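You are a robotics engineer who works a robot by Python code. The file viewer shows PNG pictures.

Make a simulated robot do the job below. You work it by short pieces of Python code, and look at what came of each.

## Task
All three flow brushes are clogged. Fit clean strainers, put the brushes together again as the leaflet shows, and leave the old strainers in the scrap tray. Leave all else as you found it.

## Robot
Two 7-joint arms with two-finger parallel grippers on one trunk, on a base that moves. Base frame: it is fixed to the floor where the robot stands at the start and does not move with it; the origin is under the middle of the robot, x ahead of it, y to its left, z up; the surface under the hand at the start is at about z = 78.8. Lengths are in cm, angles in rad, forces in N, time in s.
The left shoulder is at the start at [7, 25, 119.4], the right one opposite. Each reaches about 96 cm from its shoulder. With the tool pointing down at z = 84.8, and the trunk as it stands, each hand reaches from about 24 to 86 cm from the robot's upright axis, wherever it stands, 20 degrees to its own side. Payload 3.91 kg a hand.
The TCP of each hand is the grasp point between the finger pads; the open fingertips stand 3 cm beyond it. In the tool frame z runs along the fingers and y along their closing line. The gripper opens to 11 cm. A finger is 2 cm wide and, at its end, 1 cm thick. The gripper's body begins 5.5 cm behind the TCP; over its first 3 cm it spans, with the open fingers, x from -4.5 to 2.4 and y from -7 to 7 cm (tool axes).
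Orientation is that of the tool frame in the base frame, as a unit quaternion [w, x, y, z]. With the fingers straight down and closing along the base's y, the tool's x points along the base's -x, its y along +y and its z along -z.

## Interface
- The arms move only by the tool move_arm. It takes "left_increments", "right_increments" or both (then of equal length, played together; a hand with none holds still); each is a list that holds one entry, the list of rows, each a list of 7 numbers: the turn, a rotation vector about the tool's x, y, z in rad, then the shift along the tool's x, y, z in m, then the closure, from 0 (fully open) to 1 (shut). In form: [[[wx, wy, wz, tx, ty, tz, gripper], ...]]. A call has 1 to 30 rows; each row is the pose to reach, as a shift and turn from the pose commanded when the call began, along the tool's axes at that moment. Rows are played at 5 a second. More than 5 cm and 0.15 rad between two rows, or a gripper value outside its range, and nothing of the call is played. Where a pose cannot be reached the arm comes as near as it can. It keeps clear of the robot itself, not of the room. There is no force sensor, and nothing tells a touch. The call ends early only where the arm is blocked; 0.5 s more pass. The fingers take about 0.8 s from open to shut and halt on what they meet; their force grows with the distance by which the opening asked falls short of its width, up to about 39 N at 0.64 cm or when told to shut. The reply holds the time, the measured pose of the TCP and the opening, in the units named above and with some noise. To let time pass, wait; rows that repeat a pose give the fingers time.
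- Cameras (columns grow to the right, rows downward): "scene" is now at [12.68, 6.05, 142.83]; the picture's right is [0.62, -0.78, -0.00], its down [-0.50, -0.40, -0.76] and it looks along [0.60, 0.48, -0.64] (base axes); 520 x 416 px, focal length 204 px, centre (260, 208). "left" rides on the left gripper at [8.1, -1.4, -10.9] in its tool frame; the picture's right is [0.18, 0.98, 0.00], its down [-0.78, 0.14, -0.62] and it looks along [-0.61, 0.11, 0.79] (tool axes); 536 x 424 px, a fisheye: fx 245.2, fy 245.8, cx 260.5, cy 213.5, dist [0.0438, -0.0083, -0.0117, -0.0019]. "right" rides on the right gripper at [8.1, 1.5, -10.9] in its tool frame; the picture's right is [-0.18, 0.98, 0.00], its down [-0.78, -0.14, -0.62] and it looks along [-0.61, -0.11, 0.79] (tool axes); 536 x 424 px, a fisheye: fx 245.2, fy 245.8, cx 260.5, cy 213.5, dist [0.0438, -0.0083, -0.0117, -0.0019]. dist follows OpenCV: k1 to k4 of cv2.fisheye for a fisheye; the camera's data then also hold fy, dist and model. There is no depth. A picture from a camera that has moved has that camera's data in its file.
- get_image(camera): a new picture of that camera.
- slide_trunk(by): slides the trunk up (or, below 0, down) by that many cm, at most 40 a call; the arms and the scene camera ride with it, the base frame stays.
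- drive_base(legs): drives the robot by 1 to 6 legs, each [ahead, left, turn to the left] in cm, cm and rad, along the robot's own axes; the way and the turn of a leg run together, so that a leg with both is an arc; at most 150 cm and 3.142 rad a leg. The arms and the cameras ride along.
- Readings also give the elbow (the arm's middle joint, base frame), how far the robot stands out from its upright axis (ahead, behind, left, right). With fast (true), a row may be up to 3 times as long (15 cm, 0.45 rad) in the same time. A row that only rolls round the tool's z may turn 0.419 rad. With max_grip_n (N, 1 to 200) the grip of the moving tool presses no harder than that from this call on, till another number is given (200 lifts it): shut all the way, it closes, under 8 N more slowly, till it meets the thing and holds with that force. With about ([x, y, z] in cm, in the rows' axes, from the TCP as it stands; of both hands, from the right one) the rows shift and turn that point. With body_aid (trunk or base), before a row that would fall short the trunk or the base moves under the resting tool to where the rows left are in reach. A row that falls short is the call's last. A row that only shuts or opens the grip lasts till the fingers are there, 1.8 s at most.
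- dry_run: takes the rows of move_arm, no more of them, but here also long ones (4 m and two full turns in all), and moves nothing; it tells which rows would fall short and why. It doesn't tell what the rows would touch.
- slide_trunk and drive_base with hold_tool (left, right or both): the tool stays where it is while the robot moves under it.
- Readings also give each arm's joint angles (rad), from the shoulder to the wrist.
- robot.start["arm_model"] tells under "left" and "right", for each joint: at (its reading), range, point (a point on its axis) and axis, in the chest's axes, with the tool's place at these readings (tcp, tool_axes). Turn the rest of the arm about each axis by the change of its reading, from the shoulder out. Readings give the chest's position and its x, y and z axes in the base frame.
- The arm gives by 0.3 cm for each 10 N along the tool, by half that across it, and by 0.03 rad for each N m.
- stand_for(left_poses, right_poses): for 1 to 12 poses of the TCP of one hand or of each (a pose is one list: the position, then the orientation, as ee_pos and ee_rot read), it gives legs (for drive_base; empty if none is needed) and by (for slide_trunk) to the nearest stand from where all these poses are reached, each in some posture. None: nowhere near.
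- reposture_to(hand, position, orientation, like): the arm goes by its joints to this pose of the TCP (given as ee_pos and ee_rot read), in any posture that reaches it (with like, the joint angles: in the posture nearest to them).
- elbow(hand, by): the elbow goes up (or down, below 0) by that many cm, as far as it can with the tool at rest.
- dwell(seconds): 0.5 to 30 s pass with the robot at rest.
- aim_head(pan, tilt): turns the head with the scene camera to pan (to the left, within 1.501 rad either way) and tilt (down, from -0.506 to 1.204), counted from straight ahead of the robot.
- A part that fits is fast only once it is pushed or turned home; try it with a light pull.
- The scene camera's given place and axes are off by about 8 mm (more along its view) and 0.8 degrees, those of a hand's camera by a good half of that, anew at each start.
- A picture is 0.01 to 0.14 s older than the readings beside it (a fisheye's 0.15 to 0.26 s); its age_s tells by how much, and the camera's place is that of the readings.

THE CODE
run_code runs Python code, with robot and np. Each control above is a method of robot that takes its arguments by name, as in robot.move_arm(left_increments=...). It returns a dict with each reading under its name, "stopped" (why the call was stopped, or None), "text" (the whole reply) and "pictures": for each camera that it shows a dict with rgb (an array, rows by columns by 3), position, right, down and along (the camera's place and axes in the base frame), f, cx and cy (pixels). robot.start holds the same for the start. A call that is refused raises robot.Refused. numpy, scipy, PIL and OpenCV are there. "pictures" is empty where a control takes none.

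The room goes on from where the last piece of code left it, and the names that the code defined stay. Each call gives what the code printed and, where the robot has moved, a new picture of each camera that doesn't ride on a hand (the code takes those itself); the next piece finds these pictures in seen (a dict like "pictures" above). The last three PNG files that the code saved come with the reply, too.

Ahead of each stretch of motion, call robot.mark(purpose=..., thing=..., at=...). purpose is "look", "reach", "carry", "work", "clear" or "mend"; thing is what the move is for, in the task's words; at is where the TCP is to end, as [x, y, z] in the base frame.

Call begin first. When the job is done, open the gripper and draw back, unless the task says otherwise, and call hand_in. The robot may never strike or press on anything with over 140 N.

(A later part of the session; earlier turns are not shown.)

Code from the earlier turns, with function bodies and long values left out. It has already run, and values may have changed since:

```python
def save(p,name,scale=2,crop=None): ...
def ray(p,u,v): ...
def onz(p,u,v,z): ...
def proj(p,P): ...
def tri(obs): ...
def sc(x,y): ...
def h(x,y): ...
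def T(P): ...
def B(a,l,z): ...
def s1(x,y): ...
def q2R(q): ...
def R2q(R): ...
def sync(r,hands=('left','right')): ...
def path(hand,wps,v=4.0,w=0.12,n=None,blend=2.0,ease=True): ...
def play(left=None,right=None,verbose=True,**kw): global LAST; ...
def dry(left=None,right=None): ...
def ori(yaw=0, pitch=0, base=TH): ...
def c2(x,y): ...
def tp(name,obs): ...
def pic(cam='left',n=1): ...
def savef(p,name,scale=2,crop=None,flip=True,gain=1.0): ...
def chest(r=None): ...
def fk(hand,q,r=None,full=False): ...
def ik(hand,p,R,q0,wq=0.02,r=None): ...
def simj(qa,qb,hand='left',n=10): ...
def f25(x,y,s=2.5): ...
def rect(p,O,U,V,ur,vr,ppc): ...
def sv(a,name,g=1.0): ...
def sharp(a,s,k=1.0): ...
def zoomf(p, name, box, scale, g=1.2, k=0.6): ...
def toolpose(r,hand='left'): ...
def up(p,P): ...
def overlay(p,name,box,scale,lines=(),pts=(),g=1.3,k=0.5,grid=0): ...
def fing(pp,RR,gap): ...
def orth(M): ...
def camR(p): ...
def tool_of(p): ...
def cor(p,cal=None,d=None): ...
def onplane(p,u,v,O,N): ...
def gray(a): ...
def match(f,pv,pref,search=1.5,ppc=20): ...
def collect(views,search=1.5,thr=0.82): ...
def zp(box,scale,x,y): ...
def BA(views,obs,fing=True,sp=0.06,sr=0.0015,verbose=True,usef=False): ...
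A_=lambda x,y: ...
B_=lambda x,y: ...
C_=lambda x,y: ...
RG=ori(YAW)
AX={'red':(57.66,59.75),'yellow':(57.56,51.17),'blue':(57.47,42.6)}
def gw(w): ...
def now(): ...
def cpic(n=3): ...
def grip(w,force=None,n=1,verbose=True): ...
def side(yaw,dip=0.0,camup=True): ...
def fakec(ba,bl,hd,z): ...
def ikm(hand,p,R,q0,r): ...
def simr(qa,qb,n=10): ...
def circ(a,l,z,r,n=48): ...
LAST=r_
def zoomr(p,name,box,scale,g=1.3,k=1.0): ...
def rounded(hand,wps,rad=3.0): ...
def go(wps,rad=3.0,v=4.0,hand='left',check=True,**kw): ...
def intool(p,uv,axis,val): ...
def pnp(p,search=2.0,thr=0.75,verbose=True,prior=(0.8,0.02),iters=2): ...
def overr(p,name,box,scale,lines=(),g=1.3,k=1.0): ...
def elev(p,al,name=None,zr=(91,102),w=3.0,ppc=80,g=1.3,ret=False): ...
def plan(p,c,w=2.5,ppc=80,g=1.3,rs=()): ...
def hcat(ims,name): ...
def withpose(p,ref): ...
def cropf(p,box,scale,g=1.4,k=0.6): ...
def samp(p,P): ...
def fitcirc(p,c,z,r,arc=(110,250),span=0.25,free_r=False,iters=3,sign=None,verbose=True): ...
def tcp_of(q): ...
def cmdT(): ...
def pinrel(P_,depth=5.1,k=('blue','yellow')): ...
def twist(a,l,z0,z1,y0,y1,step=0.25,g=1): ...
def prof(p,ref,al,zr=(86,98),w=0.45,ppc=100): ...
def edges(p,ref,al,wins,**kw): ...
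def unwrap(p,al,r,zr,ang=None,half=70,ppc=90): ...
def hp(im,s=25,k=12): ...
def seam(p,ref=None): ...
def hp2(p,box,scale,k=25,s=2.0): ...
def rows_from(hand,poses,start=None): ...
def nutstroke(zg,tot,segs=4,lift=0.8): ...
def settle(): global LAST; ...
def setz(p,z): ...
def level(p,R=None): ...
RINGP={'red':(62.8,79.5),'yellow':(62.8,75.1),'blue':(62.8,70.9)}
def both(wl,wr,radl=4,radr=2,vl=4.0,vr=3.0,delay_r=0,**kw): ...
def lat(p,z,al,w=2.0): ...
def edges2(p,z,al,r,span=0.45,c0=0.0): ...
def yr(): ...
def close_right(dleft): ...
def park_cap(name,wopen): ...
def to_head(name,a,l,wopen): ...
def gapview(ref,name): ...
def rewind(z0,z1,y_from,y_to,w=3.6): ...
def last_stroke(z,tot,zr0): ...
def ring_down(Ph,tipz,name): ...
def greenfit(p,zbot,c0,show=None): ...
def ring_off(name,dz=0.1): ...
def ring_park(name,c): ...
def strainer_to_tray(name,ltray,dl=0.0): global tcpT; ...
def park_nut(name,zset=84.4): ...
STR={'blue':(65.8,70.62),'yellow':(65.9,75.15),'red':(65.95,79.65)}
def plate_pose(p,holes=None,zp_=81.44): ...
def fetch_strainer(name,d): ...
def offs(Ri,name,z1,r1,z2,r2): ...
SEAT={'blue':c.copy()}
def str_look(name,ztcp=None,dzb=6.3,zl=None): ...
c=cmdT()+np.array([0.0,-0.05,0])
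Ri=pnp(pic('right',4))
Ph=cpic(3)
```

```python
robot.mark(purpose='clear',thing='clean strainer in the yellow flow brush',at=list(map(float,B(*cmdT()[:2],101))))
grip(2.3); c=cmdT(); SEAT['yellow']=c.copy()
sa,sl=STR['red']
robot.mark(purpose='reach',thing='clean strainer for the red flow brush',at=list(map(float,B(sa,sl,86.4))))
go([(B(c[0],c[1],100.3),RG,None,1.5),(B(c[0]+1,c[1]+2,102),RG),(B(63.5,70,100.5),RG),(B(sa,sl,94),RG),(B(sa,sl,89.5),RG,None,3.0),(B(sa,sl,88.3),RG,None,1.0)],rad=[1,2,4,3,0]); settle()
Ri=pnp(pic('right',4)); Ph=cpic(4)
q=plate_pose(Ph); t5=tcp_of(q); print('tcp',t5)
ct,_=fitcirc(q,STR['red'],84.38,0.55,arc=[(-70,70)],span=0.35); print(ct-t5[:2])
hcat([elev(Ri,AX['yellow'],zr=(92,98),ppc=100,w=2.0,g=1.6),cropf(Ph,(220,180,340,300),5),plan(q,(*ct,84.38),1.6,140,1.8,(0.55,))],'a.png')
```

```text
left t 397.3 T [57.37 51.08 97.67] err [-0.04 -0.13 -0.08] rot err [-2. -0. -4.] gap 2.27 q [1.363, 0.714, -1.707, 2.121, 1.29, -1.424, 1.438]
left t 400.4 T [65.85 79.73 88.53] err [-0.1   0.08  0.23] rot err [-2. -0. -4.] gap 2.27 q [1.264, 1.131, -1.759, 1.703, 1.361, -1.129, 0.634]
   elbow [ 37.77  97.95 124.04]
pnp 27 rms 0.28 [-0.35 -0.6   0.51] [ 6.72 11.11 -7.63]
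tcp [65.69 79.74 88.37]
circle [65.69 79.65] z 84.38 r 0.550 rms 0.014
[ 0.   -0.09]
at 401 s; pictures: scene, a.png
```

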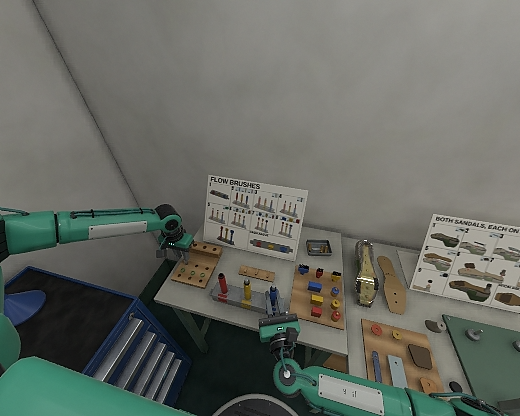

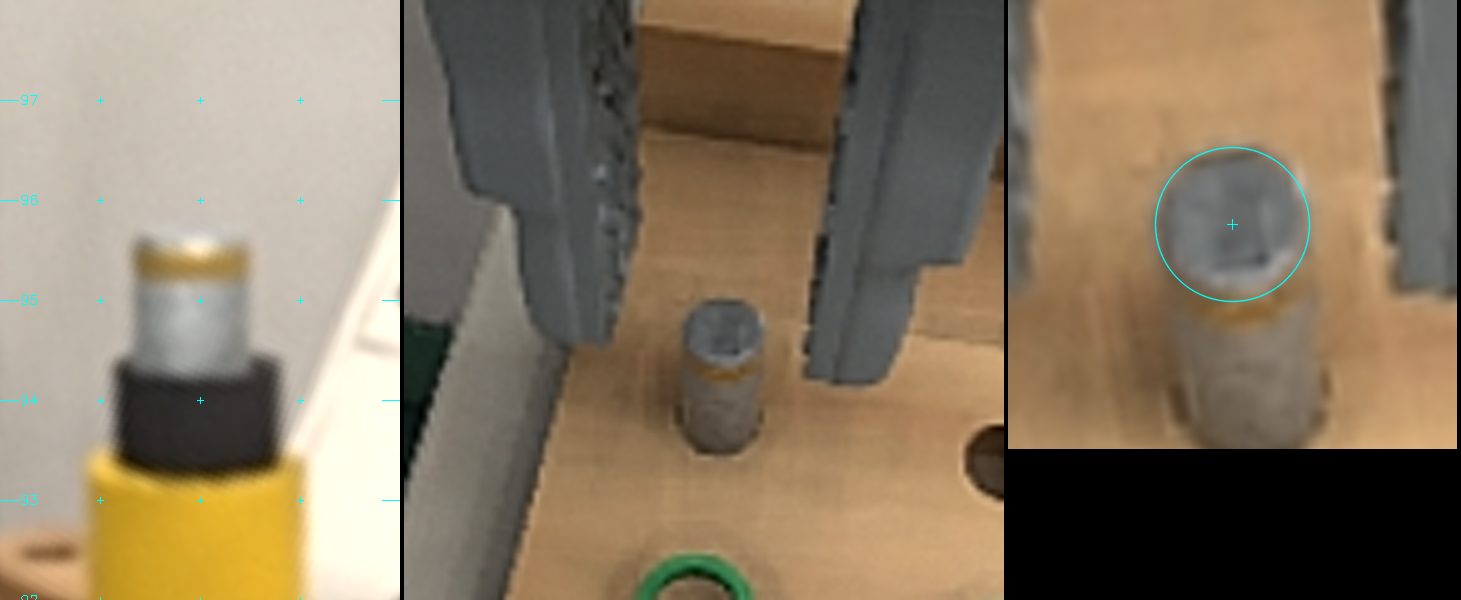

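```python
c=cmdT()+np.array([0.0,-0.07,-1.98])
go([(B(*c),RG,gw(2.0))],v=1.0); play(left=[(B(*c),RG,1)]*4,max_grip_n=15); assert 0.9<LAST['left_finger_gap']<1.15
a,l=57.53,59.82
robot.mark(purpose='carry',thing='clean strainer for the red flow brush',at=list(map(float,B(a,l,97.75))))
go([(B(c[0],c[1],88.3),RG,None,0.8),(B(c[0],c[1],96),RG),(B(62,68,103),RG),(B(a+1,l+2,103.3),RG),(B(a,l,102.6),RG,None,2.0),(B(a,l,100.95),RG,None,0.7)],rad=[0,3,3,1,0.3]); settle()
Ri,Ph=str_look('red')
```

```text
left t 402.5 T [65.82 79.59 86.23] err [-0.13  0.01 -0.09] rot err [ 4.  3. -4.] gap 2.05 q [1.225, 1.11, -1.765, 1.67, 1.349, -1.091, 0.632]
   elbow [ 37.98  97.19 122.71]
left t 404.1 T [65.84 79.57 86.26] err [-0.11 -0.01 -0.06] rot err [-0.  2. -4.] gap 1.03 q [1.225, 1.108, -1.763, 1.672, 1.344, -1.093, 0.637]
left t 407.3 T [ 57.5   59.65 101.05] err [-0.03 -0.17  0.1 ] rot err [-0.  2. -4.] gap 1.03 q [1.419, 0.953, -1.682, 2.189, 1.36, -1.431, 1.26]
   elbow [ 44.36  93.98 125.4 ]
pnp 27 rms 0.28 [-0.32 -0.62  0.5 ] [ 6.85 11.14 -7.03]
right cam [-0.56  0.57] [-0.86  0.75] bore - part along [ 0.9  -0.43] -0.059
circle [57.29 59.79] z 94.90 r 0.550 rms 0.013
circle [57.79 59.88] z 93.40 r 0.810 rms 0.009
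left cam bore - part [0.49 0.09] along u 0.405
at 408 s; pictures: scene, a.png
```

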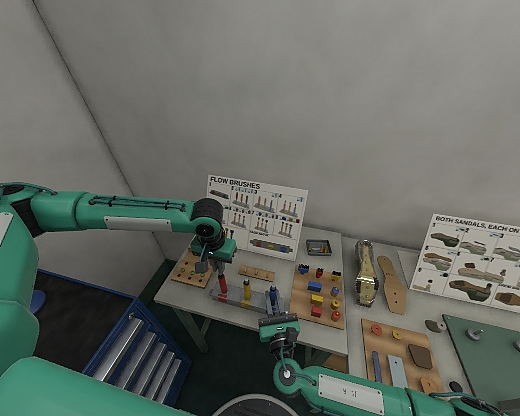

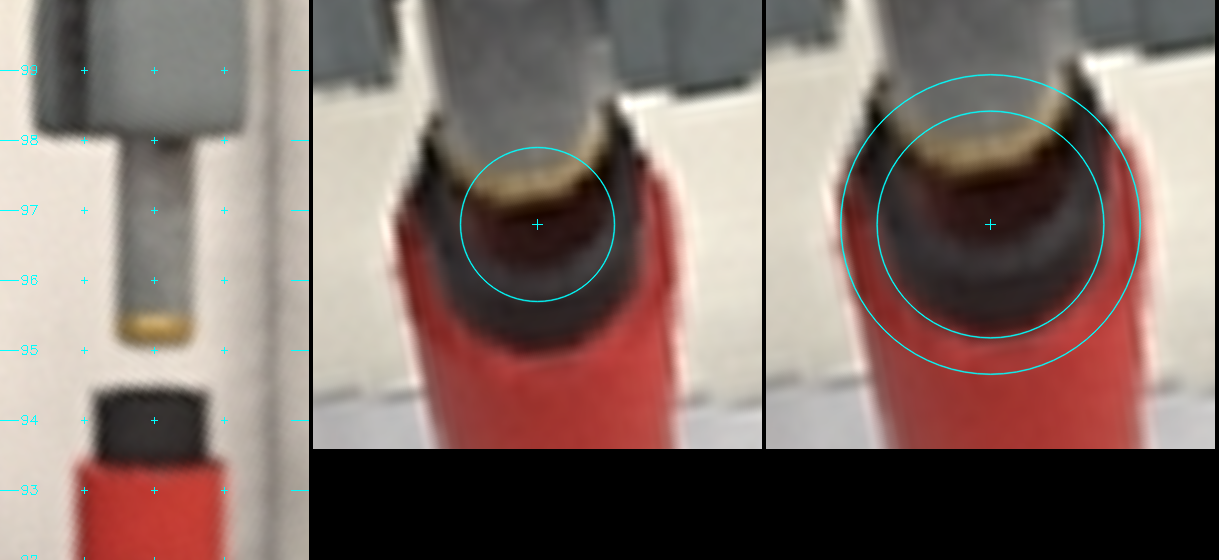

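```python
Pq_=setz(level(Ph),101.1)
c_s,_=fitcirc(Pq_,(57.85,59.85),95.08,0.55,arc=[(110,250)],span=0.25,sign=(-1,-1,0))
c_b2,_=fitcirc(Pq_,(57.8,59.85),93.4,0.81,arc=[(110,250)],span=0.3,sign=(1,0,0))
print(c_b2-c_s,(c_b2-c_s)@np.array([0.9,-0.43]))
hcat([plan(Pq_,(*c_s,95.08),1.6,140,1.8,(0.55,)),plan(Pq_,(*c_b2,93.4),1.6,140,1.8,(0.81,1.07))],'a.png')
```

```text
circle [57.86 59.9 ] z 95.08 r 0.550 rms 0.014
circle [57.75 59.86] z 93.40 r 0.810 rms 0.009
[-0.11 -0.03] -0.08590091433315536
at 408 s; pictures: a.png
```

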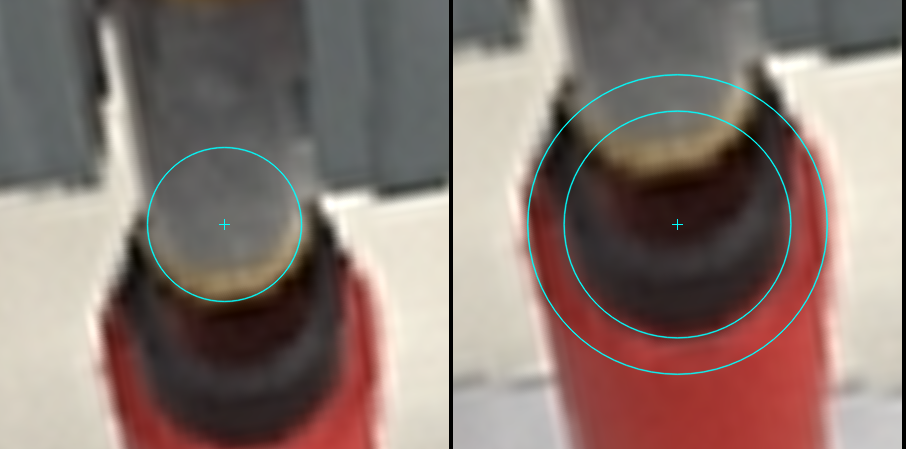

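```python
c=cmdT()+np.array([-0.07,-0.02,0])
go([(B(c[0],c[1],99.9),RG,None,0.3),(B(c[0],c[1],97.5),RG,None,0.7)],rad=0); settle()
Ri=pnp(pic('right',4)); Ph=cpic(3)
hcat([elev(Ri,AX['red'],zr=(92,100),ppc=90,w=2.6,g=1.4),cropf(Ph,(230,190,330,310),6)],'a.png')
```

```text
left t 409.8 T [57.48 59.56 97.69] err [ 0.02 -0.24  0.19] rot err [-0.  2. -4.] gap 1.03 q [1.363, 0.937, -1.724, 2.159, 1.286, -1.377, 1.26]
   elbow [ 44.9   93.64 124.6 ]
pnp 27 rms 0.26 [-0.33 -0.6   0.49] [ 6.85 10.96 -7.24]
at 410 s; pictures: scene, a.png
```

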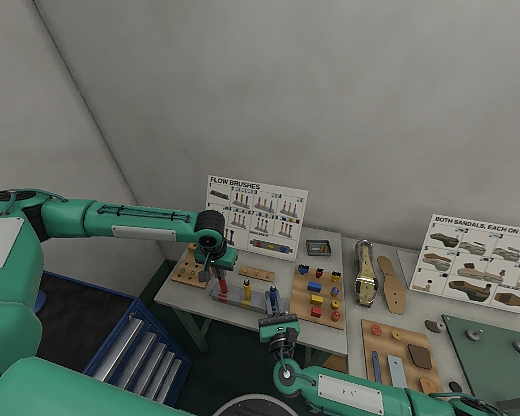

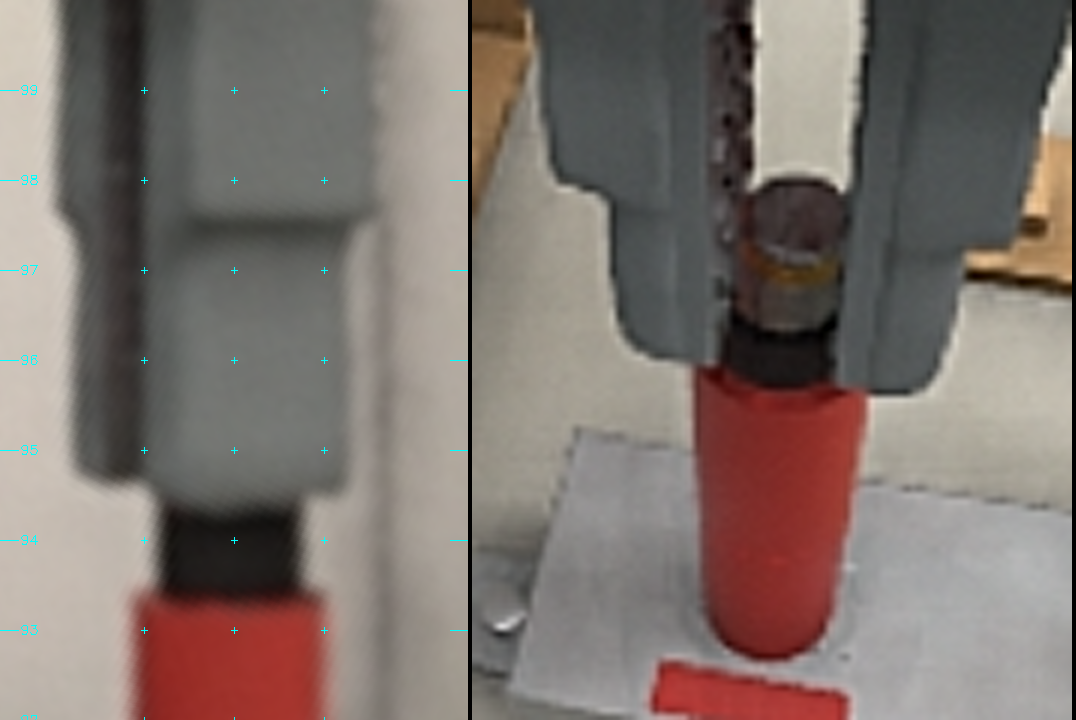

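```python
robot.mark(purpose='clear',thing='clean strainer in the red flow brush',at=list(map(float,B(*cmdT()[:2],100))))
grip(2.6); c=cmdT(); SEAT['red']=c.copy()
def to_ring(name,first=False):
    c=cmdT(); pa,pl_=RINGP[name]
    robot.mark(purpose='reach',thing='seal ring of the %s flow brush'%name,at=list(map(float,B(pa,pl_,84.3))))
    go([(B(c[0],c[1],100.3),RG,None,1.5),(B(c[0]+1,c[1]+2,101.5),RG),(B(61.5,67,100.5),RG),(B(pa,pl_,93),RG,gw(2.6)),(B(pa,pl_,87),RG,None,3.0),(B(pa,pl_,85.7),RG,None,1.0)],rad=[1,2,4,3,0]); settle()
    Ri=pnp(pic('right',4)); Ph=cpic(4)
    return Ri,Ph
Ri,Ph=to_ring('red')
q=plate_pose(Ph); t5=tcp_of(q); print('tcp',t5)
cr=greenfit(q,81.44,RINGP['red']); print(cr-t5[:2])
hcat([elev(Ri,AX['red'],zr=(92,98),ppc=100,w=2.0,g=1.4),cropf(Ph,(200,180,360,320),4),plan(q,(*cr,81.44),1.6,140,1.8,(0.82,))],'a.png')
```

```text
left t 411.0 T [57.55 59.66 97.61] err [ 0.09 -0.14  0.11] rot err [-0.  2. -4.] gap 2.64 q [1.361, 0.939, -1.724, 2.157, 1.285, -1.375, 1.258]
left t 413.9 T [62.86 79.31 85.8 ] err [ 0.06 -0.19  0.1 ] rot err [ 1.  4. -4.] gap 2.64 q [1.216, 1.154, -1.792, 1.752, 1.302, -1.068, 0.688]
   elbow [ 36.7   98.14 123.28]
pnp 27 rms 0.29 [-0.33 -0.62  0.5 ] [ 6.82 11.05 -6.91]
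tcp [62.61 79.4  85.65]
circle [62.69 79.46] z 81.44 r 0.820 rms 0.010
[0.08 0.06]
at 414 s; pictures: scene, a.png
```

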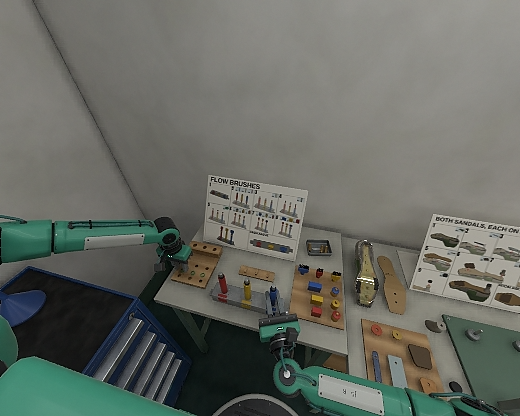

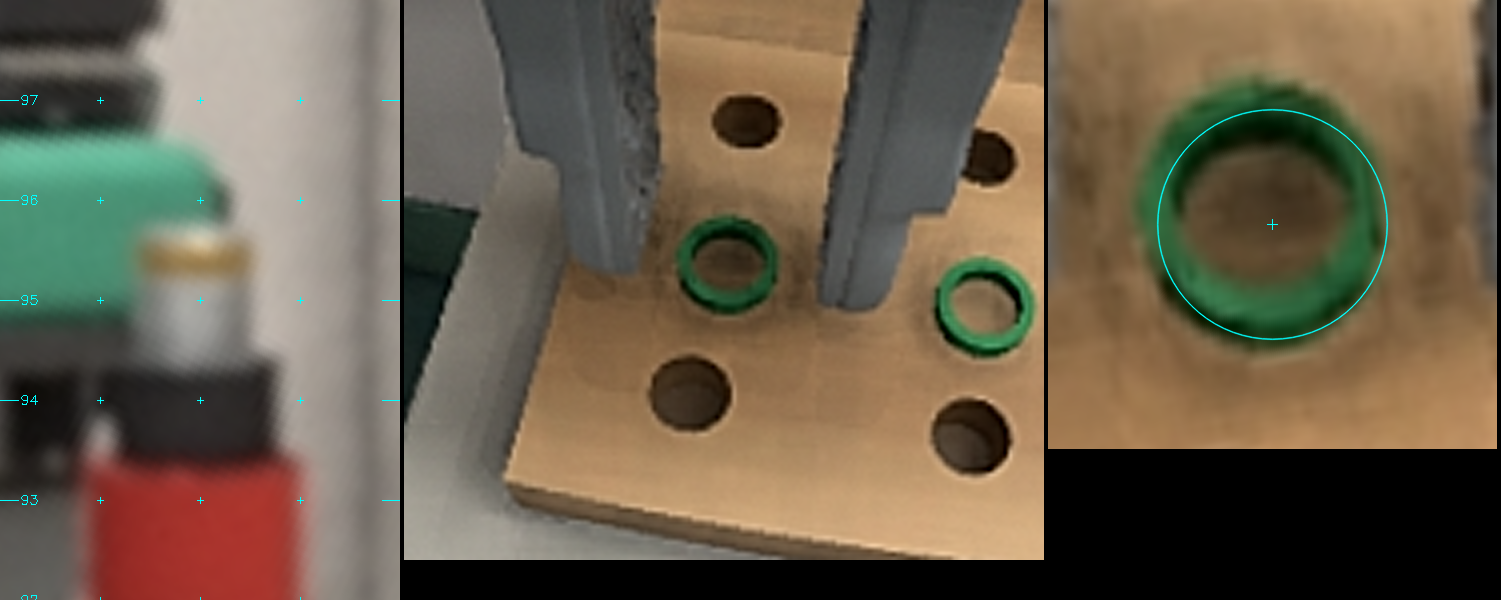

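```python
def fetch_ring(name,d,al):
    c=cmdT()+d
    go([(B(*c),RG,gw(2.3))],v=0.8); play(left=[(B(*c),RG,1)]*4,max_grip_n=12); assert 1.45<LAST['left_finger_gap']<1.7
    a,l=al
    robot.mark(purpose='carry',thing='seal ring of the %s flow brush'%name,at=list(map(float,B(a,l,97.4))))
    go([(B(c[0],c[1],86.5),RG,None,1.5),(B(c[0],c[1],93),RG),(B(61,67,100.5),RG),(B(a+0.7,l+2,101),RG),(B(a,l,100.3),RG,None,2.0),(B(a,l,98.95),RG,None,0.7)],rad=[0,3,3,1,0.3]); settle()
    assert 1.45<LAST['left_finger_gap']<1.7
fetch_ring('red',np.array([0.06,0.06,-1.22]),(57.68,59.85))
Ri=pnp(pic('right',4)); Ph=cpic(4)
hcat([elev(Ri,AX['red'],zr=(92,99),ppc=100,w=2.6,g=1.4),cropf(Ph,(240,200,320,290),8)],'a.png')
```

```text
left t 415.7 T [62.59 79.36 84.54] err [-0.27 -0.2   0.06] rot err [ 0. -2. -4.] gap 2.84 q [1.194, 1.143, -1.796, 1.733, 1.288, -1.042, 0.688]
   elbow [ 36.87  97.84 122.73]
left t 417.4 T [62.64 79.38 84.54] err [-0.22 -0.18  0.06] rot err [ 1.  4. -4.] gap 1.58 q [1.194, 1.141, -1.794, 1.73, 1.295, -1.045, 0.682]
left t 420.1 T [57.36 59.68 98.9 ] err [-0.32 -0.17 -0.05] rot err [ 1.  4. -4.] gap 1.58 q [1.37, 0.946, -1.695, 2.168, 1.311, -1.4, 1.253]
   elbow [ 44.35  93.71 124.75]
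pnp 27 rms 0.28 [-0.33 -0.62  0.5 ] [ 6.86 11.1  -7.08]
at 421 s; pictures: scene, a.png
```

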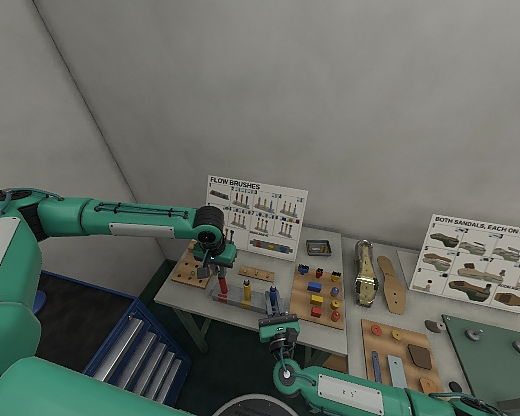

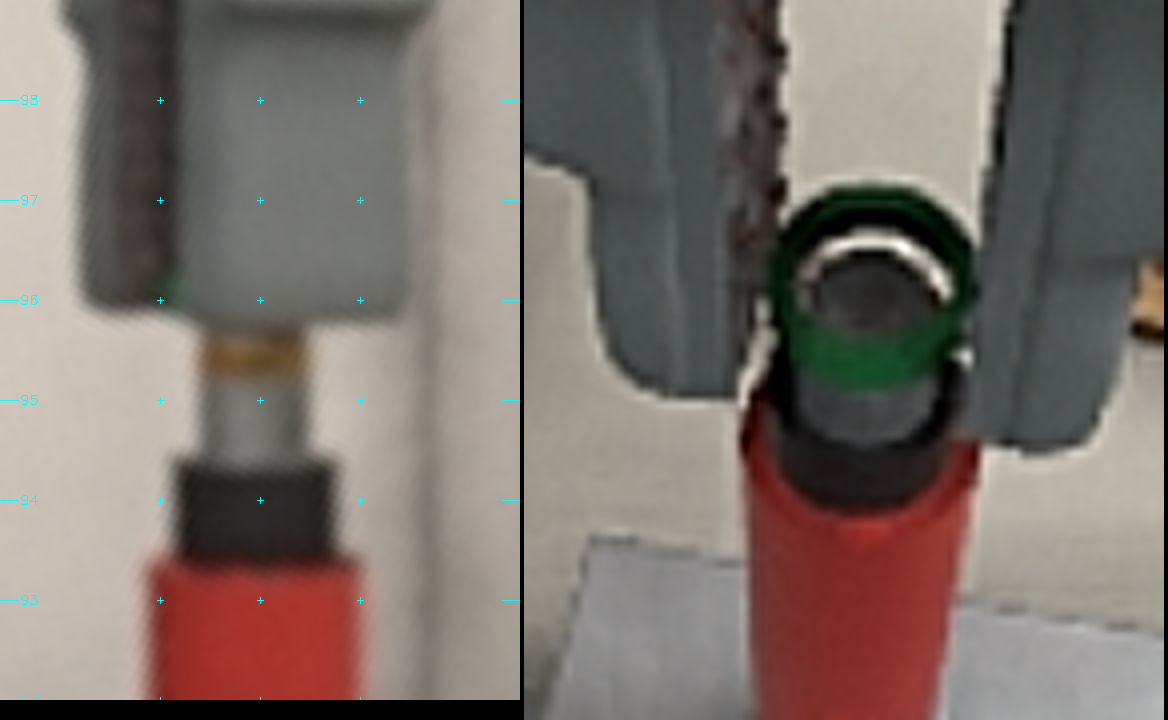

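```python
def ring_look(Ph,zb):
    Pq_=setz(level(Ph),zb+3.0); t5=tcp_of(Pq_)
    cr=greenfit(Pq_,zb,t5[:2])
    ci,ri=fitcirc(Pq_,cr,zb,0.65,arc=[(-55,55)],span=0.12,sign=(-1,-1,-1))
    cs_,_=fitcirc(Pq_,ci,95.68,0.55,arc=[(-60,60)],span=0.2,sign=(1,1,1))
    cb,_=fitcirc(Pq_,cs_,93.4,0.81,arc=[(120,240)],span=0.3,sign=(1,1,1))
    print('ring-tcp',cr-t5[:2],'strainer - ring(outer)',cs_-cr,' strainer - ring(inner)',cs_-ci,'barrel - ring',cb-cr)
    return [plan(Pq_,(*cr,zb),1.4,150,2.0,(0.82,0.65)),plan(Pq_,(*cs_,95.68),1.4,150,2.0,(0.55,)),plan(Pq_,(*cb,93.4),1.4,150,2.0,(0.81,))]
hcat(ring_look(Ph,95.9),'a.png')
```

```text
circle [57.8  59.85] z 95.90 r 0.820 rms 0.009
circle [57.77 59.83] z 95.90 r 0.650 rms 0.006
circle [57.87 59.85] z 95.68 r 0.550 rms 0.009
circle [57.85 59.87] z 93.40 r 0.810 rms 0.010
ring-tcp [ 0.12 -0.  ] strainer - ring(outer) [0.07 0.  ]  strainer - ring(inner) [0.09 0.02] barrel - ring [0.06 0.02]
at 421 s; pictures: a.png
```

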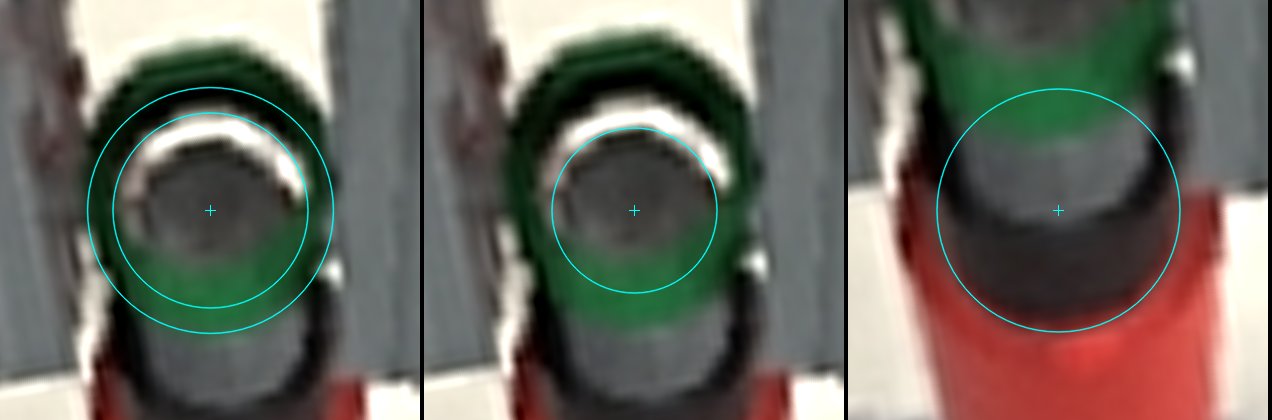

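```python
c=cmdT()+np.array([0.08,0.01,0])
go([(B(c[0],c[1],98.9),RG,None,0.15),(B(c[0],c[1],98.3),RG,None,0.3),(B(c[0],c[1],97.5),RG,None,0.4)],rad=0); settle()
Ri=pnp(pic('right',4)); Ph=cpic(3)
hcat([elev(Ri,AX['red'],zr=(92,99),ppc=100,w=2.6,g=1.4),cropf(Ph,(240,200,320,290),8,g=1.8)],'a.png')
```

```text
left t 422.4 T [57.57 59.85 97.64] err [-0.19 -0.01  0.14] rot err [ 4.  3. -4.] gap 1.58 q [1.377, 0.942, -1.731, 2.155, 1.297, -1.372, 1.251]
   elbow [ 44.43  93.54 124.61]
pnp 27 rms 0.28 [-0.34 -0.59  0.5 ] [ 6.91 10.88 -7.6 ]
at 423 s; pictures: scene, a.png
```

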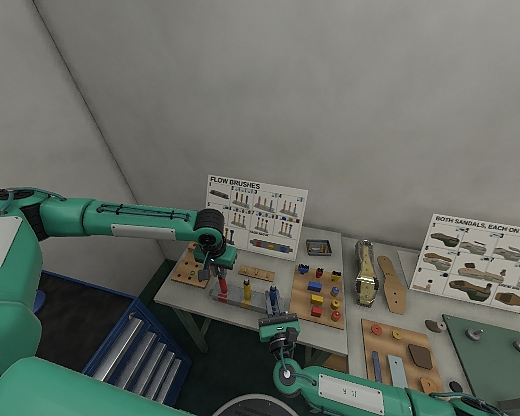

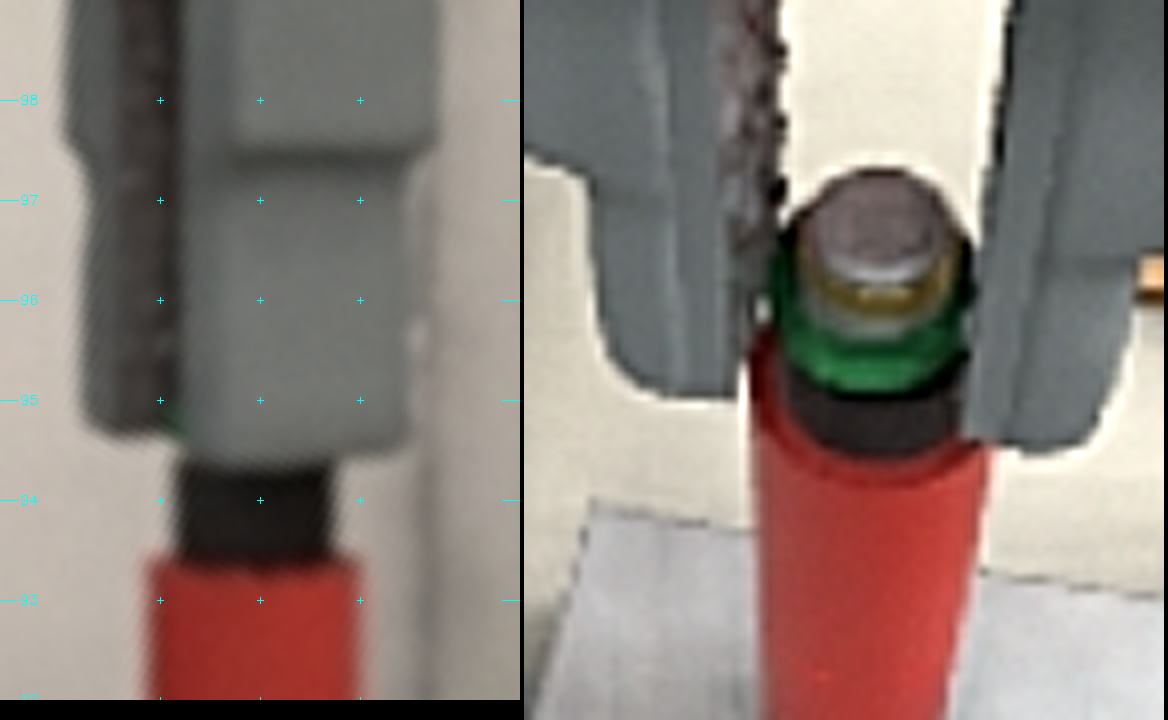

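```python
c=cmdT()+np.array([0,-0.03,-0.12]); play(left=[(B(*c),RG,1)]*2,verbose=False)
robot.mark(purpose='clear',thing='seal ring on the red flow brush',at=list(map(float,B(*cmdT()[:2],100))))
grip(2.6); RSEAT={'red':cmdT().copy()}
Ri,Ph=to_ring('yellow')
q=plate_pose(Ph); t5=tcp_of(q); print('tcp',t5)
cr=greenfit(q,81.44,RINGP['yellow']); print(cr-t5[:2])
hcat([elev(Ri,AX['red'],zr=(92,98),ppc=100,w=2.0,g=1.4),cropf(Ph,(200,180,360,320),4),plan(q,(*cr,81.44),1.6,140,1.8,(0.82,))],'a.png')
```

```text
left t 424.2 T [57.62 59.7  97.37] err [-0.14 -0.13 -0.01] rot err [ 3.  5. -4.] gap 2.59 q [1.372, 0.937, -1.731, 2.152, 1.293, -1.368, 1.253]
left t 427.1 T [62.63 75.08 85.68] err [-0.17 -0.02 -0.02] rot err [ 3.  5. -4.] gap 2.59 q [1.215, 1.094, -1.794, 1.796, 1.265, -1.091, 0.798]
   elbow [ 38.57  97.11 122.63]
pnp 27 rms 0.28 [-0.34 -0.61  0.47] [ 7.02 10.32 -7.3 ]
tcp [62.5  75.14 85.54]
circle [62.53 75.12] z 81.44 r 0.820 rms 0.007
[ 0.03 -0.02]
at 428 s; pictures: scene, a.png
```

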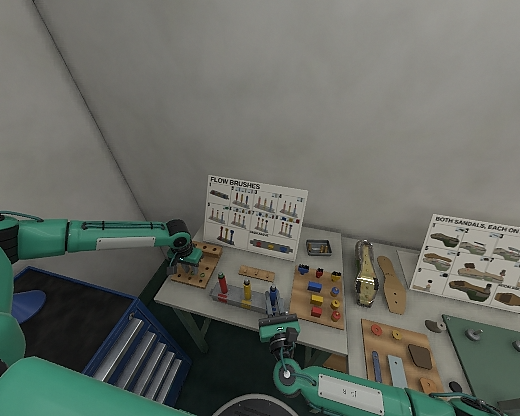

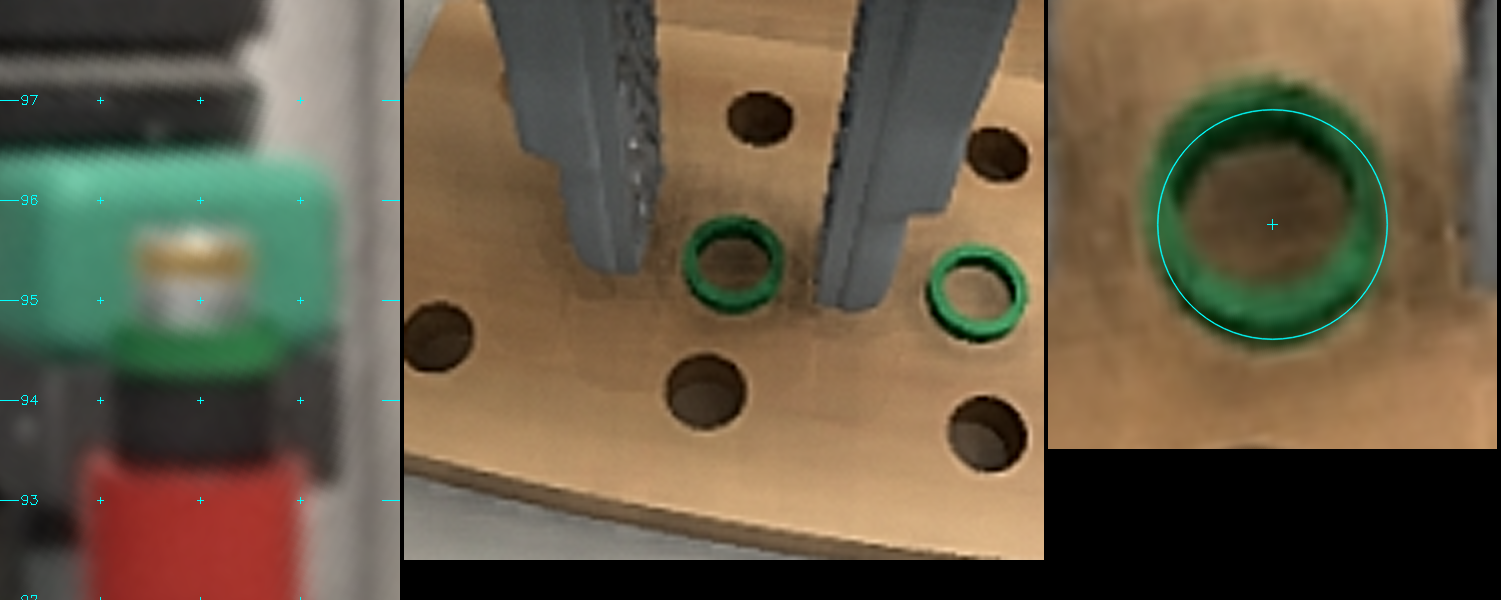

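```python
fetch_ring('yellow',np.array([0.03,0.0,-1.15]),(57.6,51.27))
Ri=pnp(pic('right',4)); Ph=cpic(4)
hcat([elev(Ri,AX['yellow'],zr=(92,99),ppc=100,w=2.6,g=1.4),cropf(Ph,(240,200,320,290),8)],'a.png')
hcat(ring_look(Ph,95.95),'b.png')
```

```text
left t 428.6 T [62.61 74.94 84.62] err [-0.22 -0.16  0.07] rot err [-5.  3. -2.] gap 2.24 q [1.197, 1.082, -1.798, 1.78, 1.246, -1.079, 0.805]
   elbow [ 38.93  96.77 122.18]
left t 430.2 T [62.73 75.05 84.49] err [-0.1  -0.05 -0.06] rot err [-1.  6. -4.] gap 1.53 q [1.197, 1.08, -1.796, 1.775, 1.253, -1.079, 0.799]
left t 433.6 T [57.65 51.09 99.09] err [ 0.05 -0.18  0.14] rot err [ 2.  2. -4.] gap 1.53 q [1.393, 0.717, -1.703, 2.124, 1.323, -1.433, 1.436]
   elbow [ 50.73  86.99 123.54]
pnp 27 rms 0.27 [-0.31 -0.6   0.48] [ 7.15 10.82 -7.31]
circle [57.67 51.24] z 95.95 r 0.820 rms 0.011
circle [57.65 51.24] z 95.95 r 0.650 rms 0.008
circle [57.47 51.28] z 95.68 r 0.550 rms 0.012
circle [57.57 51.26] z 93.40 r 0.810 rms 0.011
ring-tcp [ 0.07 -0.03] strainer - ring(outer) [-0.19  0.04]  strainer - ring(inner) [-0.17  0.04] barrel - ring [-0.1   0.02]
at 434 s; pictures: scene, a.png, b.png
```

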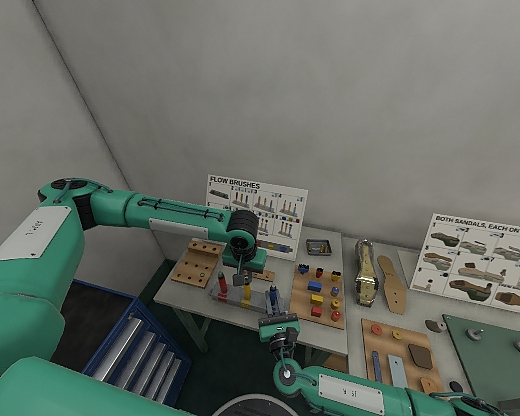

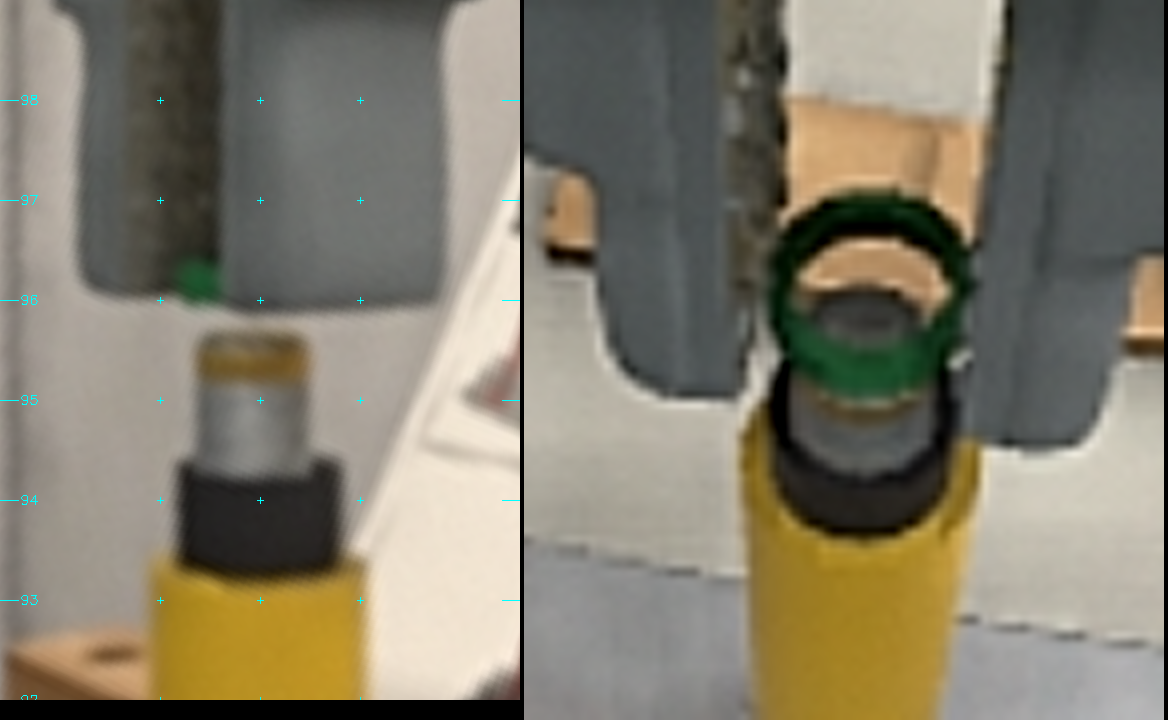

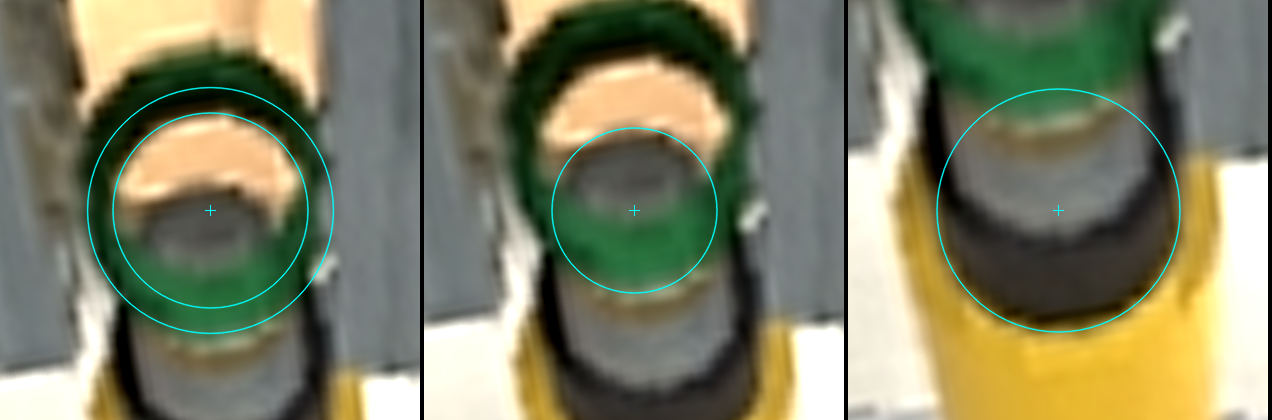

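```python
c=cmdT()+np.array([-0.14,0.04,-0.15])
go([(B(*c),RG,None,0.12)],rad=0); settle()
Ri=pnp(pic('right',4)); Ph=cpic(4)
hcat([elev(Ri,AX['yellow'],zr=(94,97),ppc=140,w=1.6,g=1.4)]+ring_look(Ph,95.8)[:2],'b.png')
```

```text
left t 435.1 T [57.51 51.19 98.96] err [ 0.05 -0.12  0.16] rot err [ 2.  2. -4.] gap 1.52 q [1.389, 0.717, -1.705, 2.126, 1.319, -1.431, 1.436]
   elbow [ 50.74  87.36 123.67]
pnp 27 rms 0.27 [-0.31 -0.6   0.49] [ 7.09 10.9  -7.25]
circle [57.52 51.29] z 95.80 r 0.820 rms 0.012
circle [57.51 51.28] z 95.80 r 0.650 rms 0.009
circle [57.42 51.24] z 95.68 r 0.550 rms 0.011
circle [57.51 51.24] z 93.40 r 0.810 rms 0.006
ring-tcp [ 0.06 -0.02] strainer - ring(outer) [-0.1  -0.04]  strainer - ring(inner) [-0.09 -0.03] barrel - ring [-0.01 -0.05]
at 436 s; pictures: scene, b.png
```

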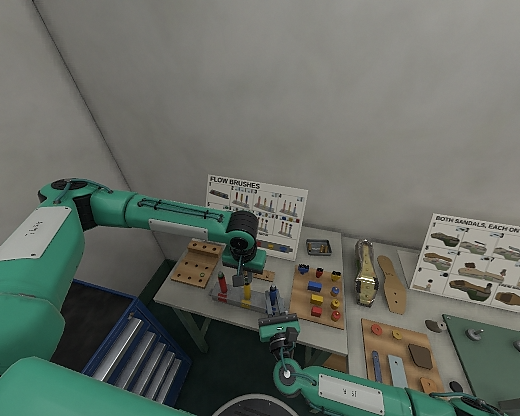

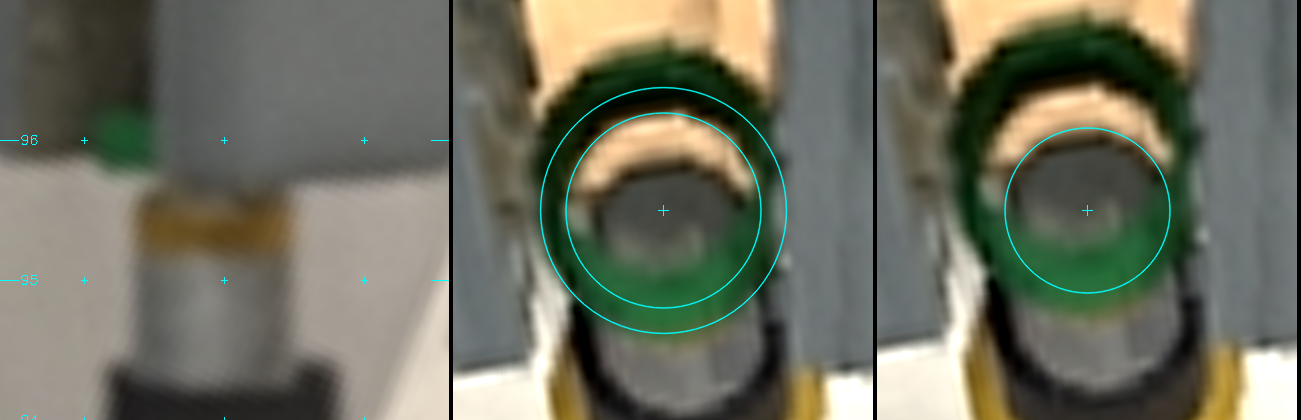

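```python
c=cmdT()+np.array([-0.05,-0.03,0])
go([(B(c[0],c[1],98.2),RG,None,0.25),(B(c[0]+0.04,c[1],97.42),RG,None,0.4)],rad=0); settle()
Ri=pnp(pic('right',4)); Ph=cpic(3)
hcat([elev(Ri,AX['yellow'],zr=(92,99),ppc=100,w=2.6,g=1.4),cropf(Ph,(240,200,320,290),8,g=1.8)],'a.png')
```

```text
left t 437.6 T [57.4  51.11 97.61] err [-0.05 -0.17  0.19] rot err [ 2.  2. -4.] gap 1.52 q [1.367, 0.712, -1.717, 2.115, 1.29, -1.415, 1.438]
   elbow [ 50.72  87.31 122.76]
pnp 26 rms 0.26 [-0.35 -0.56  0.49] [ 7.05 10.65 -8.35]
at 438 s; pictures: scene, a.png
```

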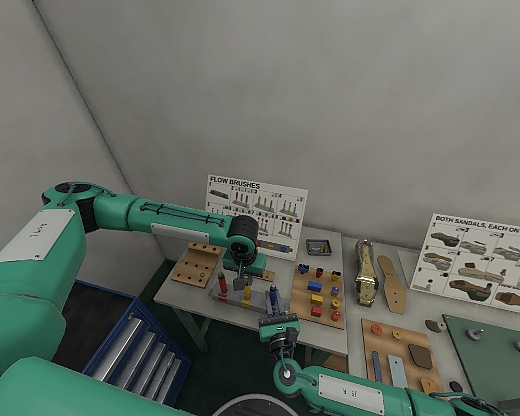

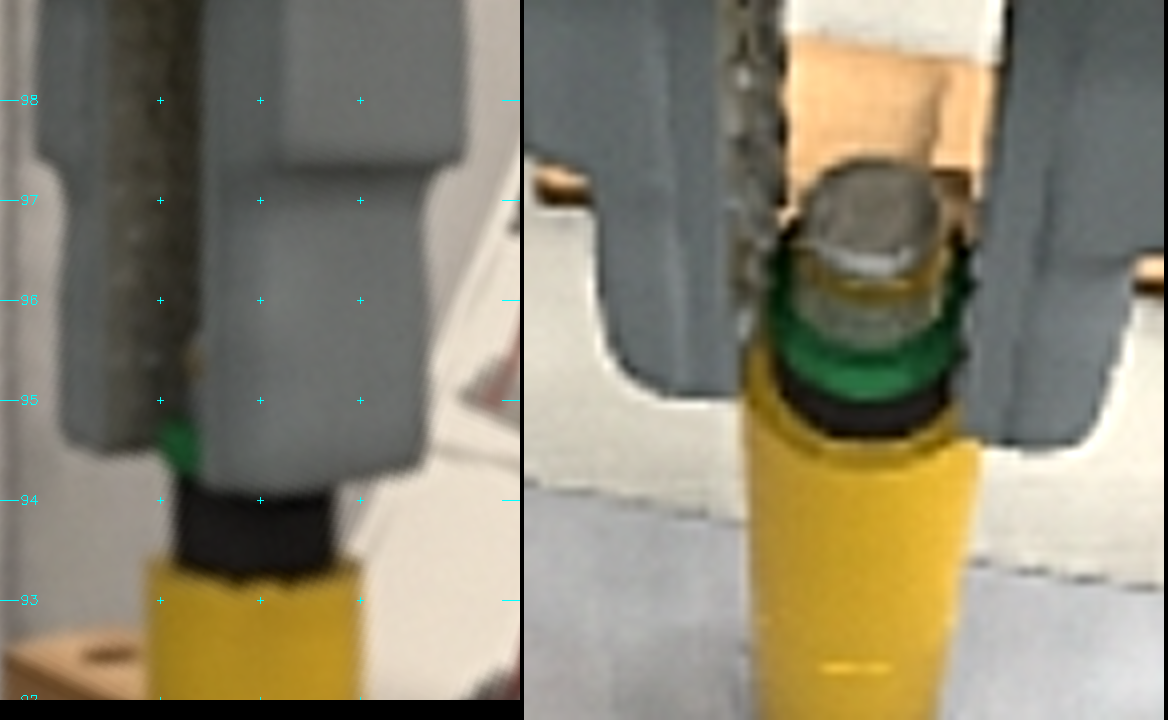

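```python
c=cmdT()+np.array([0.13,-0.01,0.02]); play(left=[(B(*c),RG,1)]*3,verbose=False)
robot.mark(purpose='clear',thing='seal ring on the yellow flow brush',at=list(map(float,B(*cmdT()[:2],100))))
grip(2.6); RSEAT['yellow']=cmdT().copy()
Ri,Ph=to_ring('blue')
q=plate_pose(Ph); t5=tcp_of(q); print('tcp',t5)
cr=greenfit(q,81.44,RINGP['blue']); print(cr-t5[:2])
hcat([elev(Ri,AX['yellow'],zr=(92,98),ppc=100,w=2.0,g=1.4),cropf(Ph,(200,180,360,320),4),plan(q,(*cr,81.44),1.6,140,1.8,(0.82,))],'a.png')
```

```text
left t 439.4 T [57.38 51.2  97.36] err [-0.2  -0.07 -0.08] rot err [ 2.  2. -4.] gap 2.6 q [1.365, 0.712, -1.717, 2.114, 1.29, -1.415, 1.436]
left t 442.9 T [62.77 70.98 85.83] err [-0.03  0.08  0.13] rot err [ 2.  2. -4.] gap 2.6 q [1.208, 1.026, -1.782, 1.824, 1.23, -1.126, 0.897]
   elbow [ 40.64  95.7  121.53]
pnp 27 rms 0.28 [-0.39 -0.59  0.5 ] [ 6.54 10.64 -8.2 ]
tcp [62.62 70.99 85.8 ]
circle [62.63 71.03] z 81.44 r 0.820 rms 0.011
[0.01 0.04]
at 443 s; pictures: scene, a.png
```

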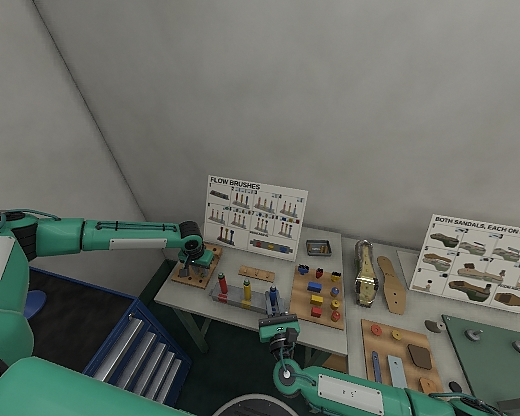

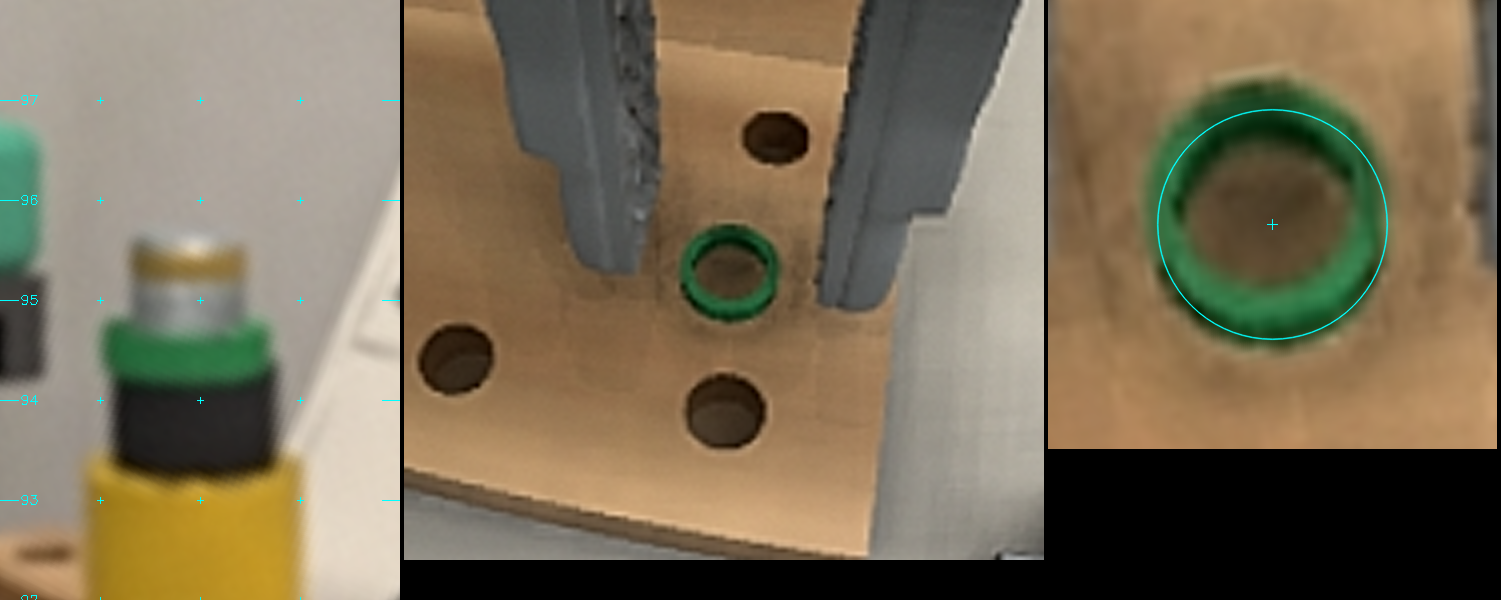

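```python
fetch_ring('blue',np.array([0.02,0.03,-1.3]),(57.52,42.74))
Ri=pnp(pic('right',4)); Ph=cpic(4)
hcat([elev(Ri,AX['blue'],zr=(92,99),ppc=100,w=2.6,g=1.4),cropf(Ph,(240,200,320,290),8)],'a.png')
hcat(ring_look(Ph,95.98),'b.png')
```

```text
left t 444.6 T [62.74 70.99 84.64] err [-0.08  0.06  0.24] rot err [ 2. -2. -4.] gap 2.34 q [1.183, 1.016, -1.785, 1.805, 1.21, -1.1, 0.901]
   elbow [ 40.62  95.33 121.06]
left t 446.2 T [62.77 71.02 84.62] err [-0.05  0.09  0.22] rot err [-3.  4. -4.] gap 1.59 q [1.183, 1.014, -1.785, 1.801, 1.213, -1.107, 0.899]
left t 450.4 T [57.48 42.77 98.95] err [-0.04  0.03  0.  ] rot err [-3.  4. -4.] gap 1.59 q [1.384, 0.487, -1.695, 2.026, 1.328, -1.461, 1.566]
   elbow [ 55.22  79.39 122.86]
pnp 11 rms 0.33 [-0.19 -0.54  0.45] [ 5.99 12.52 -4.55]
circle [57.55 42.73] z 95.98 r 0.820 rms 0.010
circle [57.54 42.74] z 95.98 r 0.650 rms 0.008
circle [57.64 42.79] z 95.68 r 0.550 rms 0.010
circle [57.65 42.77] z 93.40 r 0.810 rms 0.008
ring-tcp [ 0.03 -0.01] strainer - ring(outer) [0.09 0.06]  strainer - ring(inner) [0.1  0.06] barrel - ring [0.1  0.04]
at 451 s; pictures: scene, a.png, b.png
```

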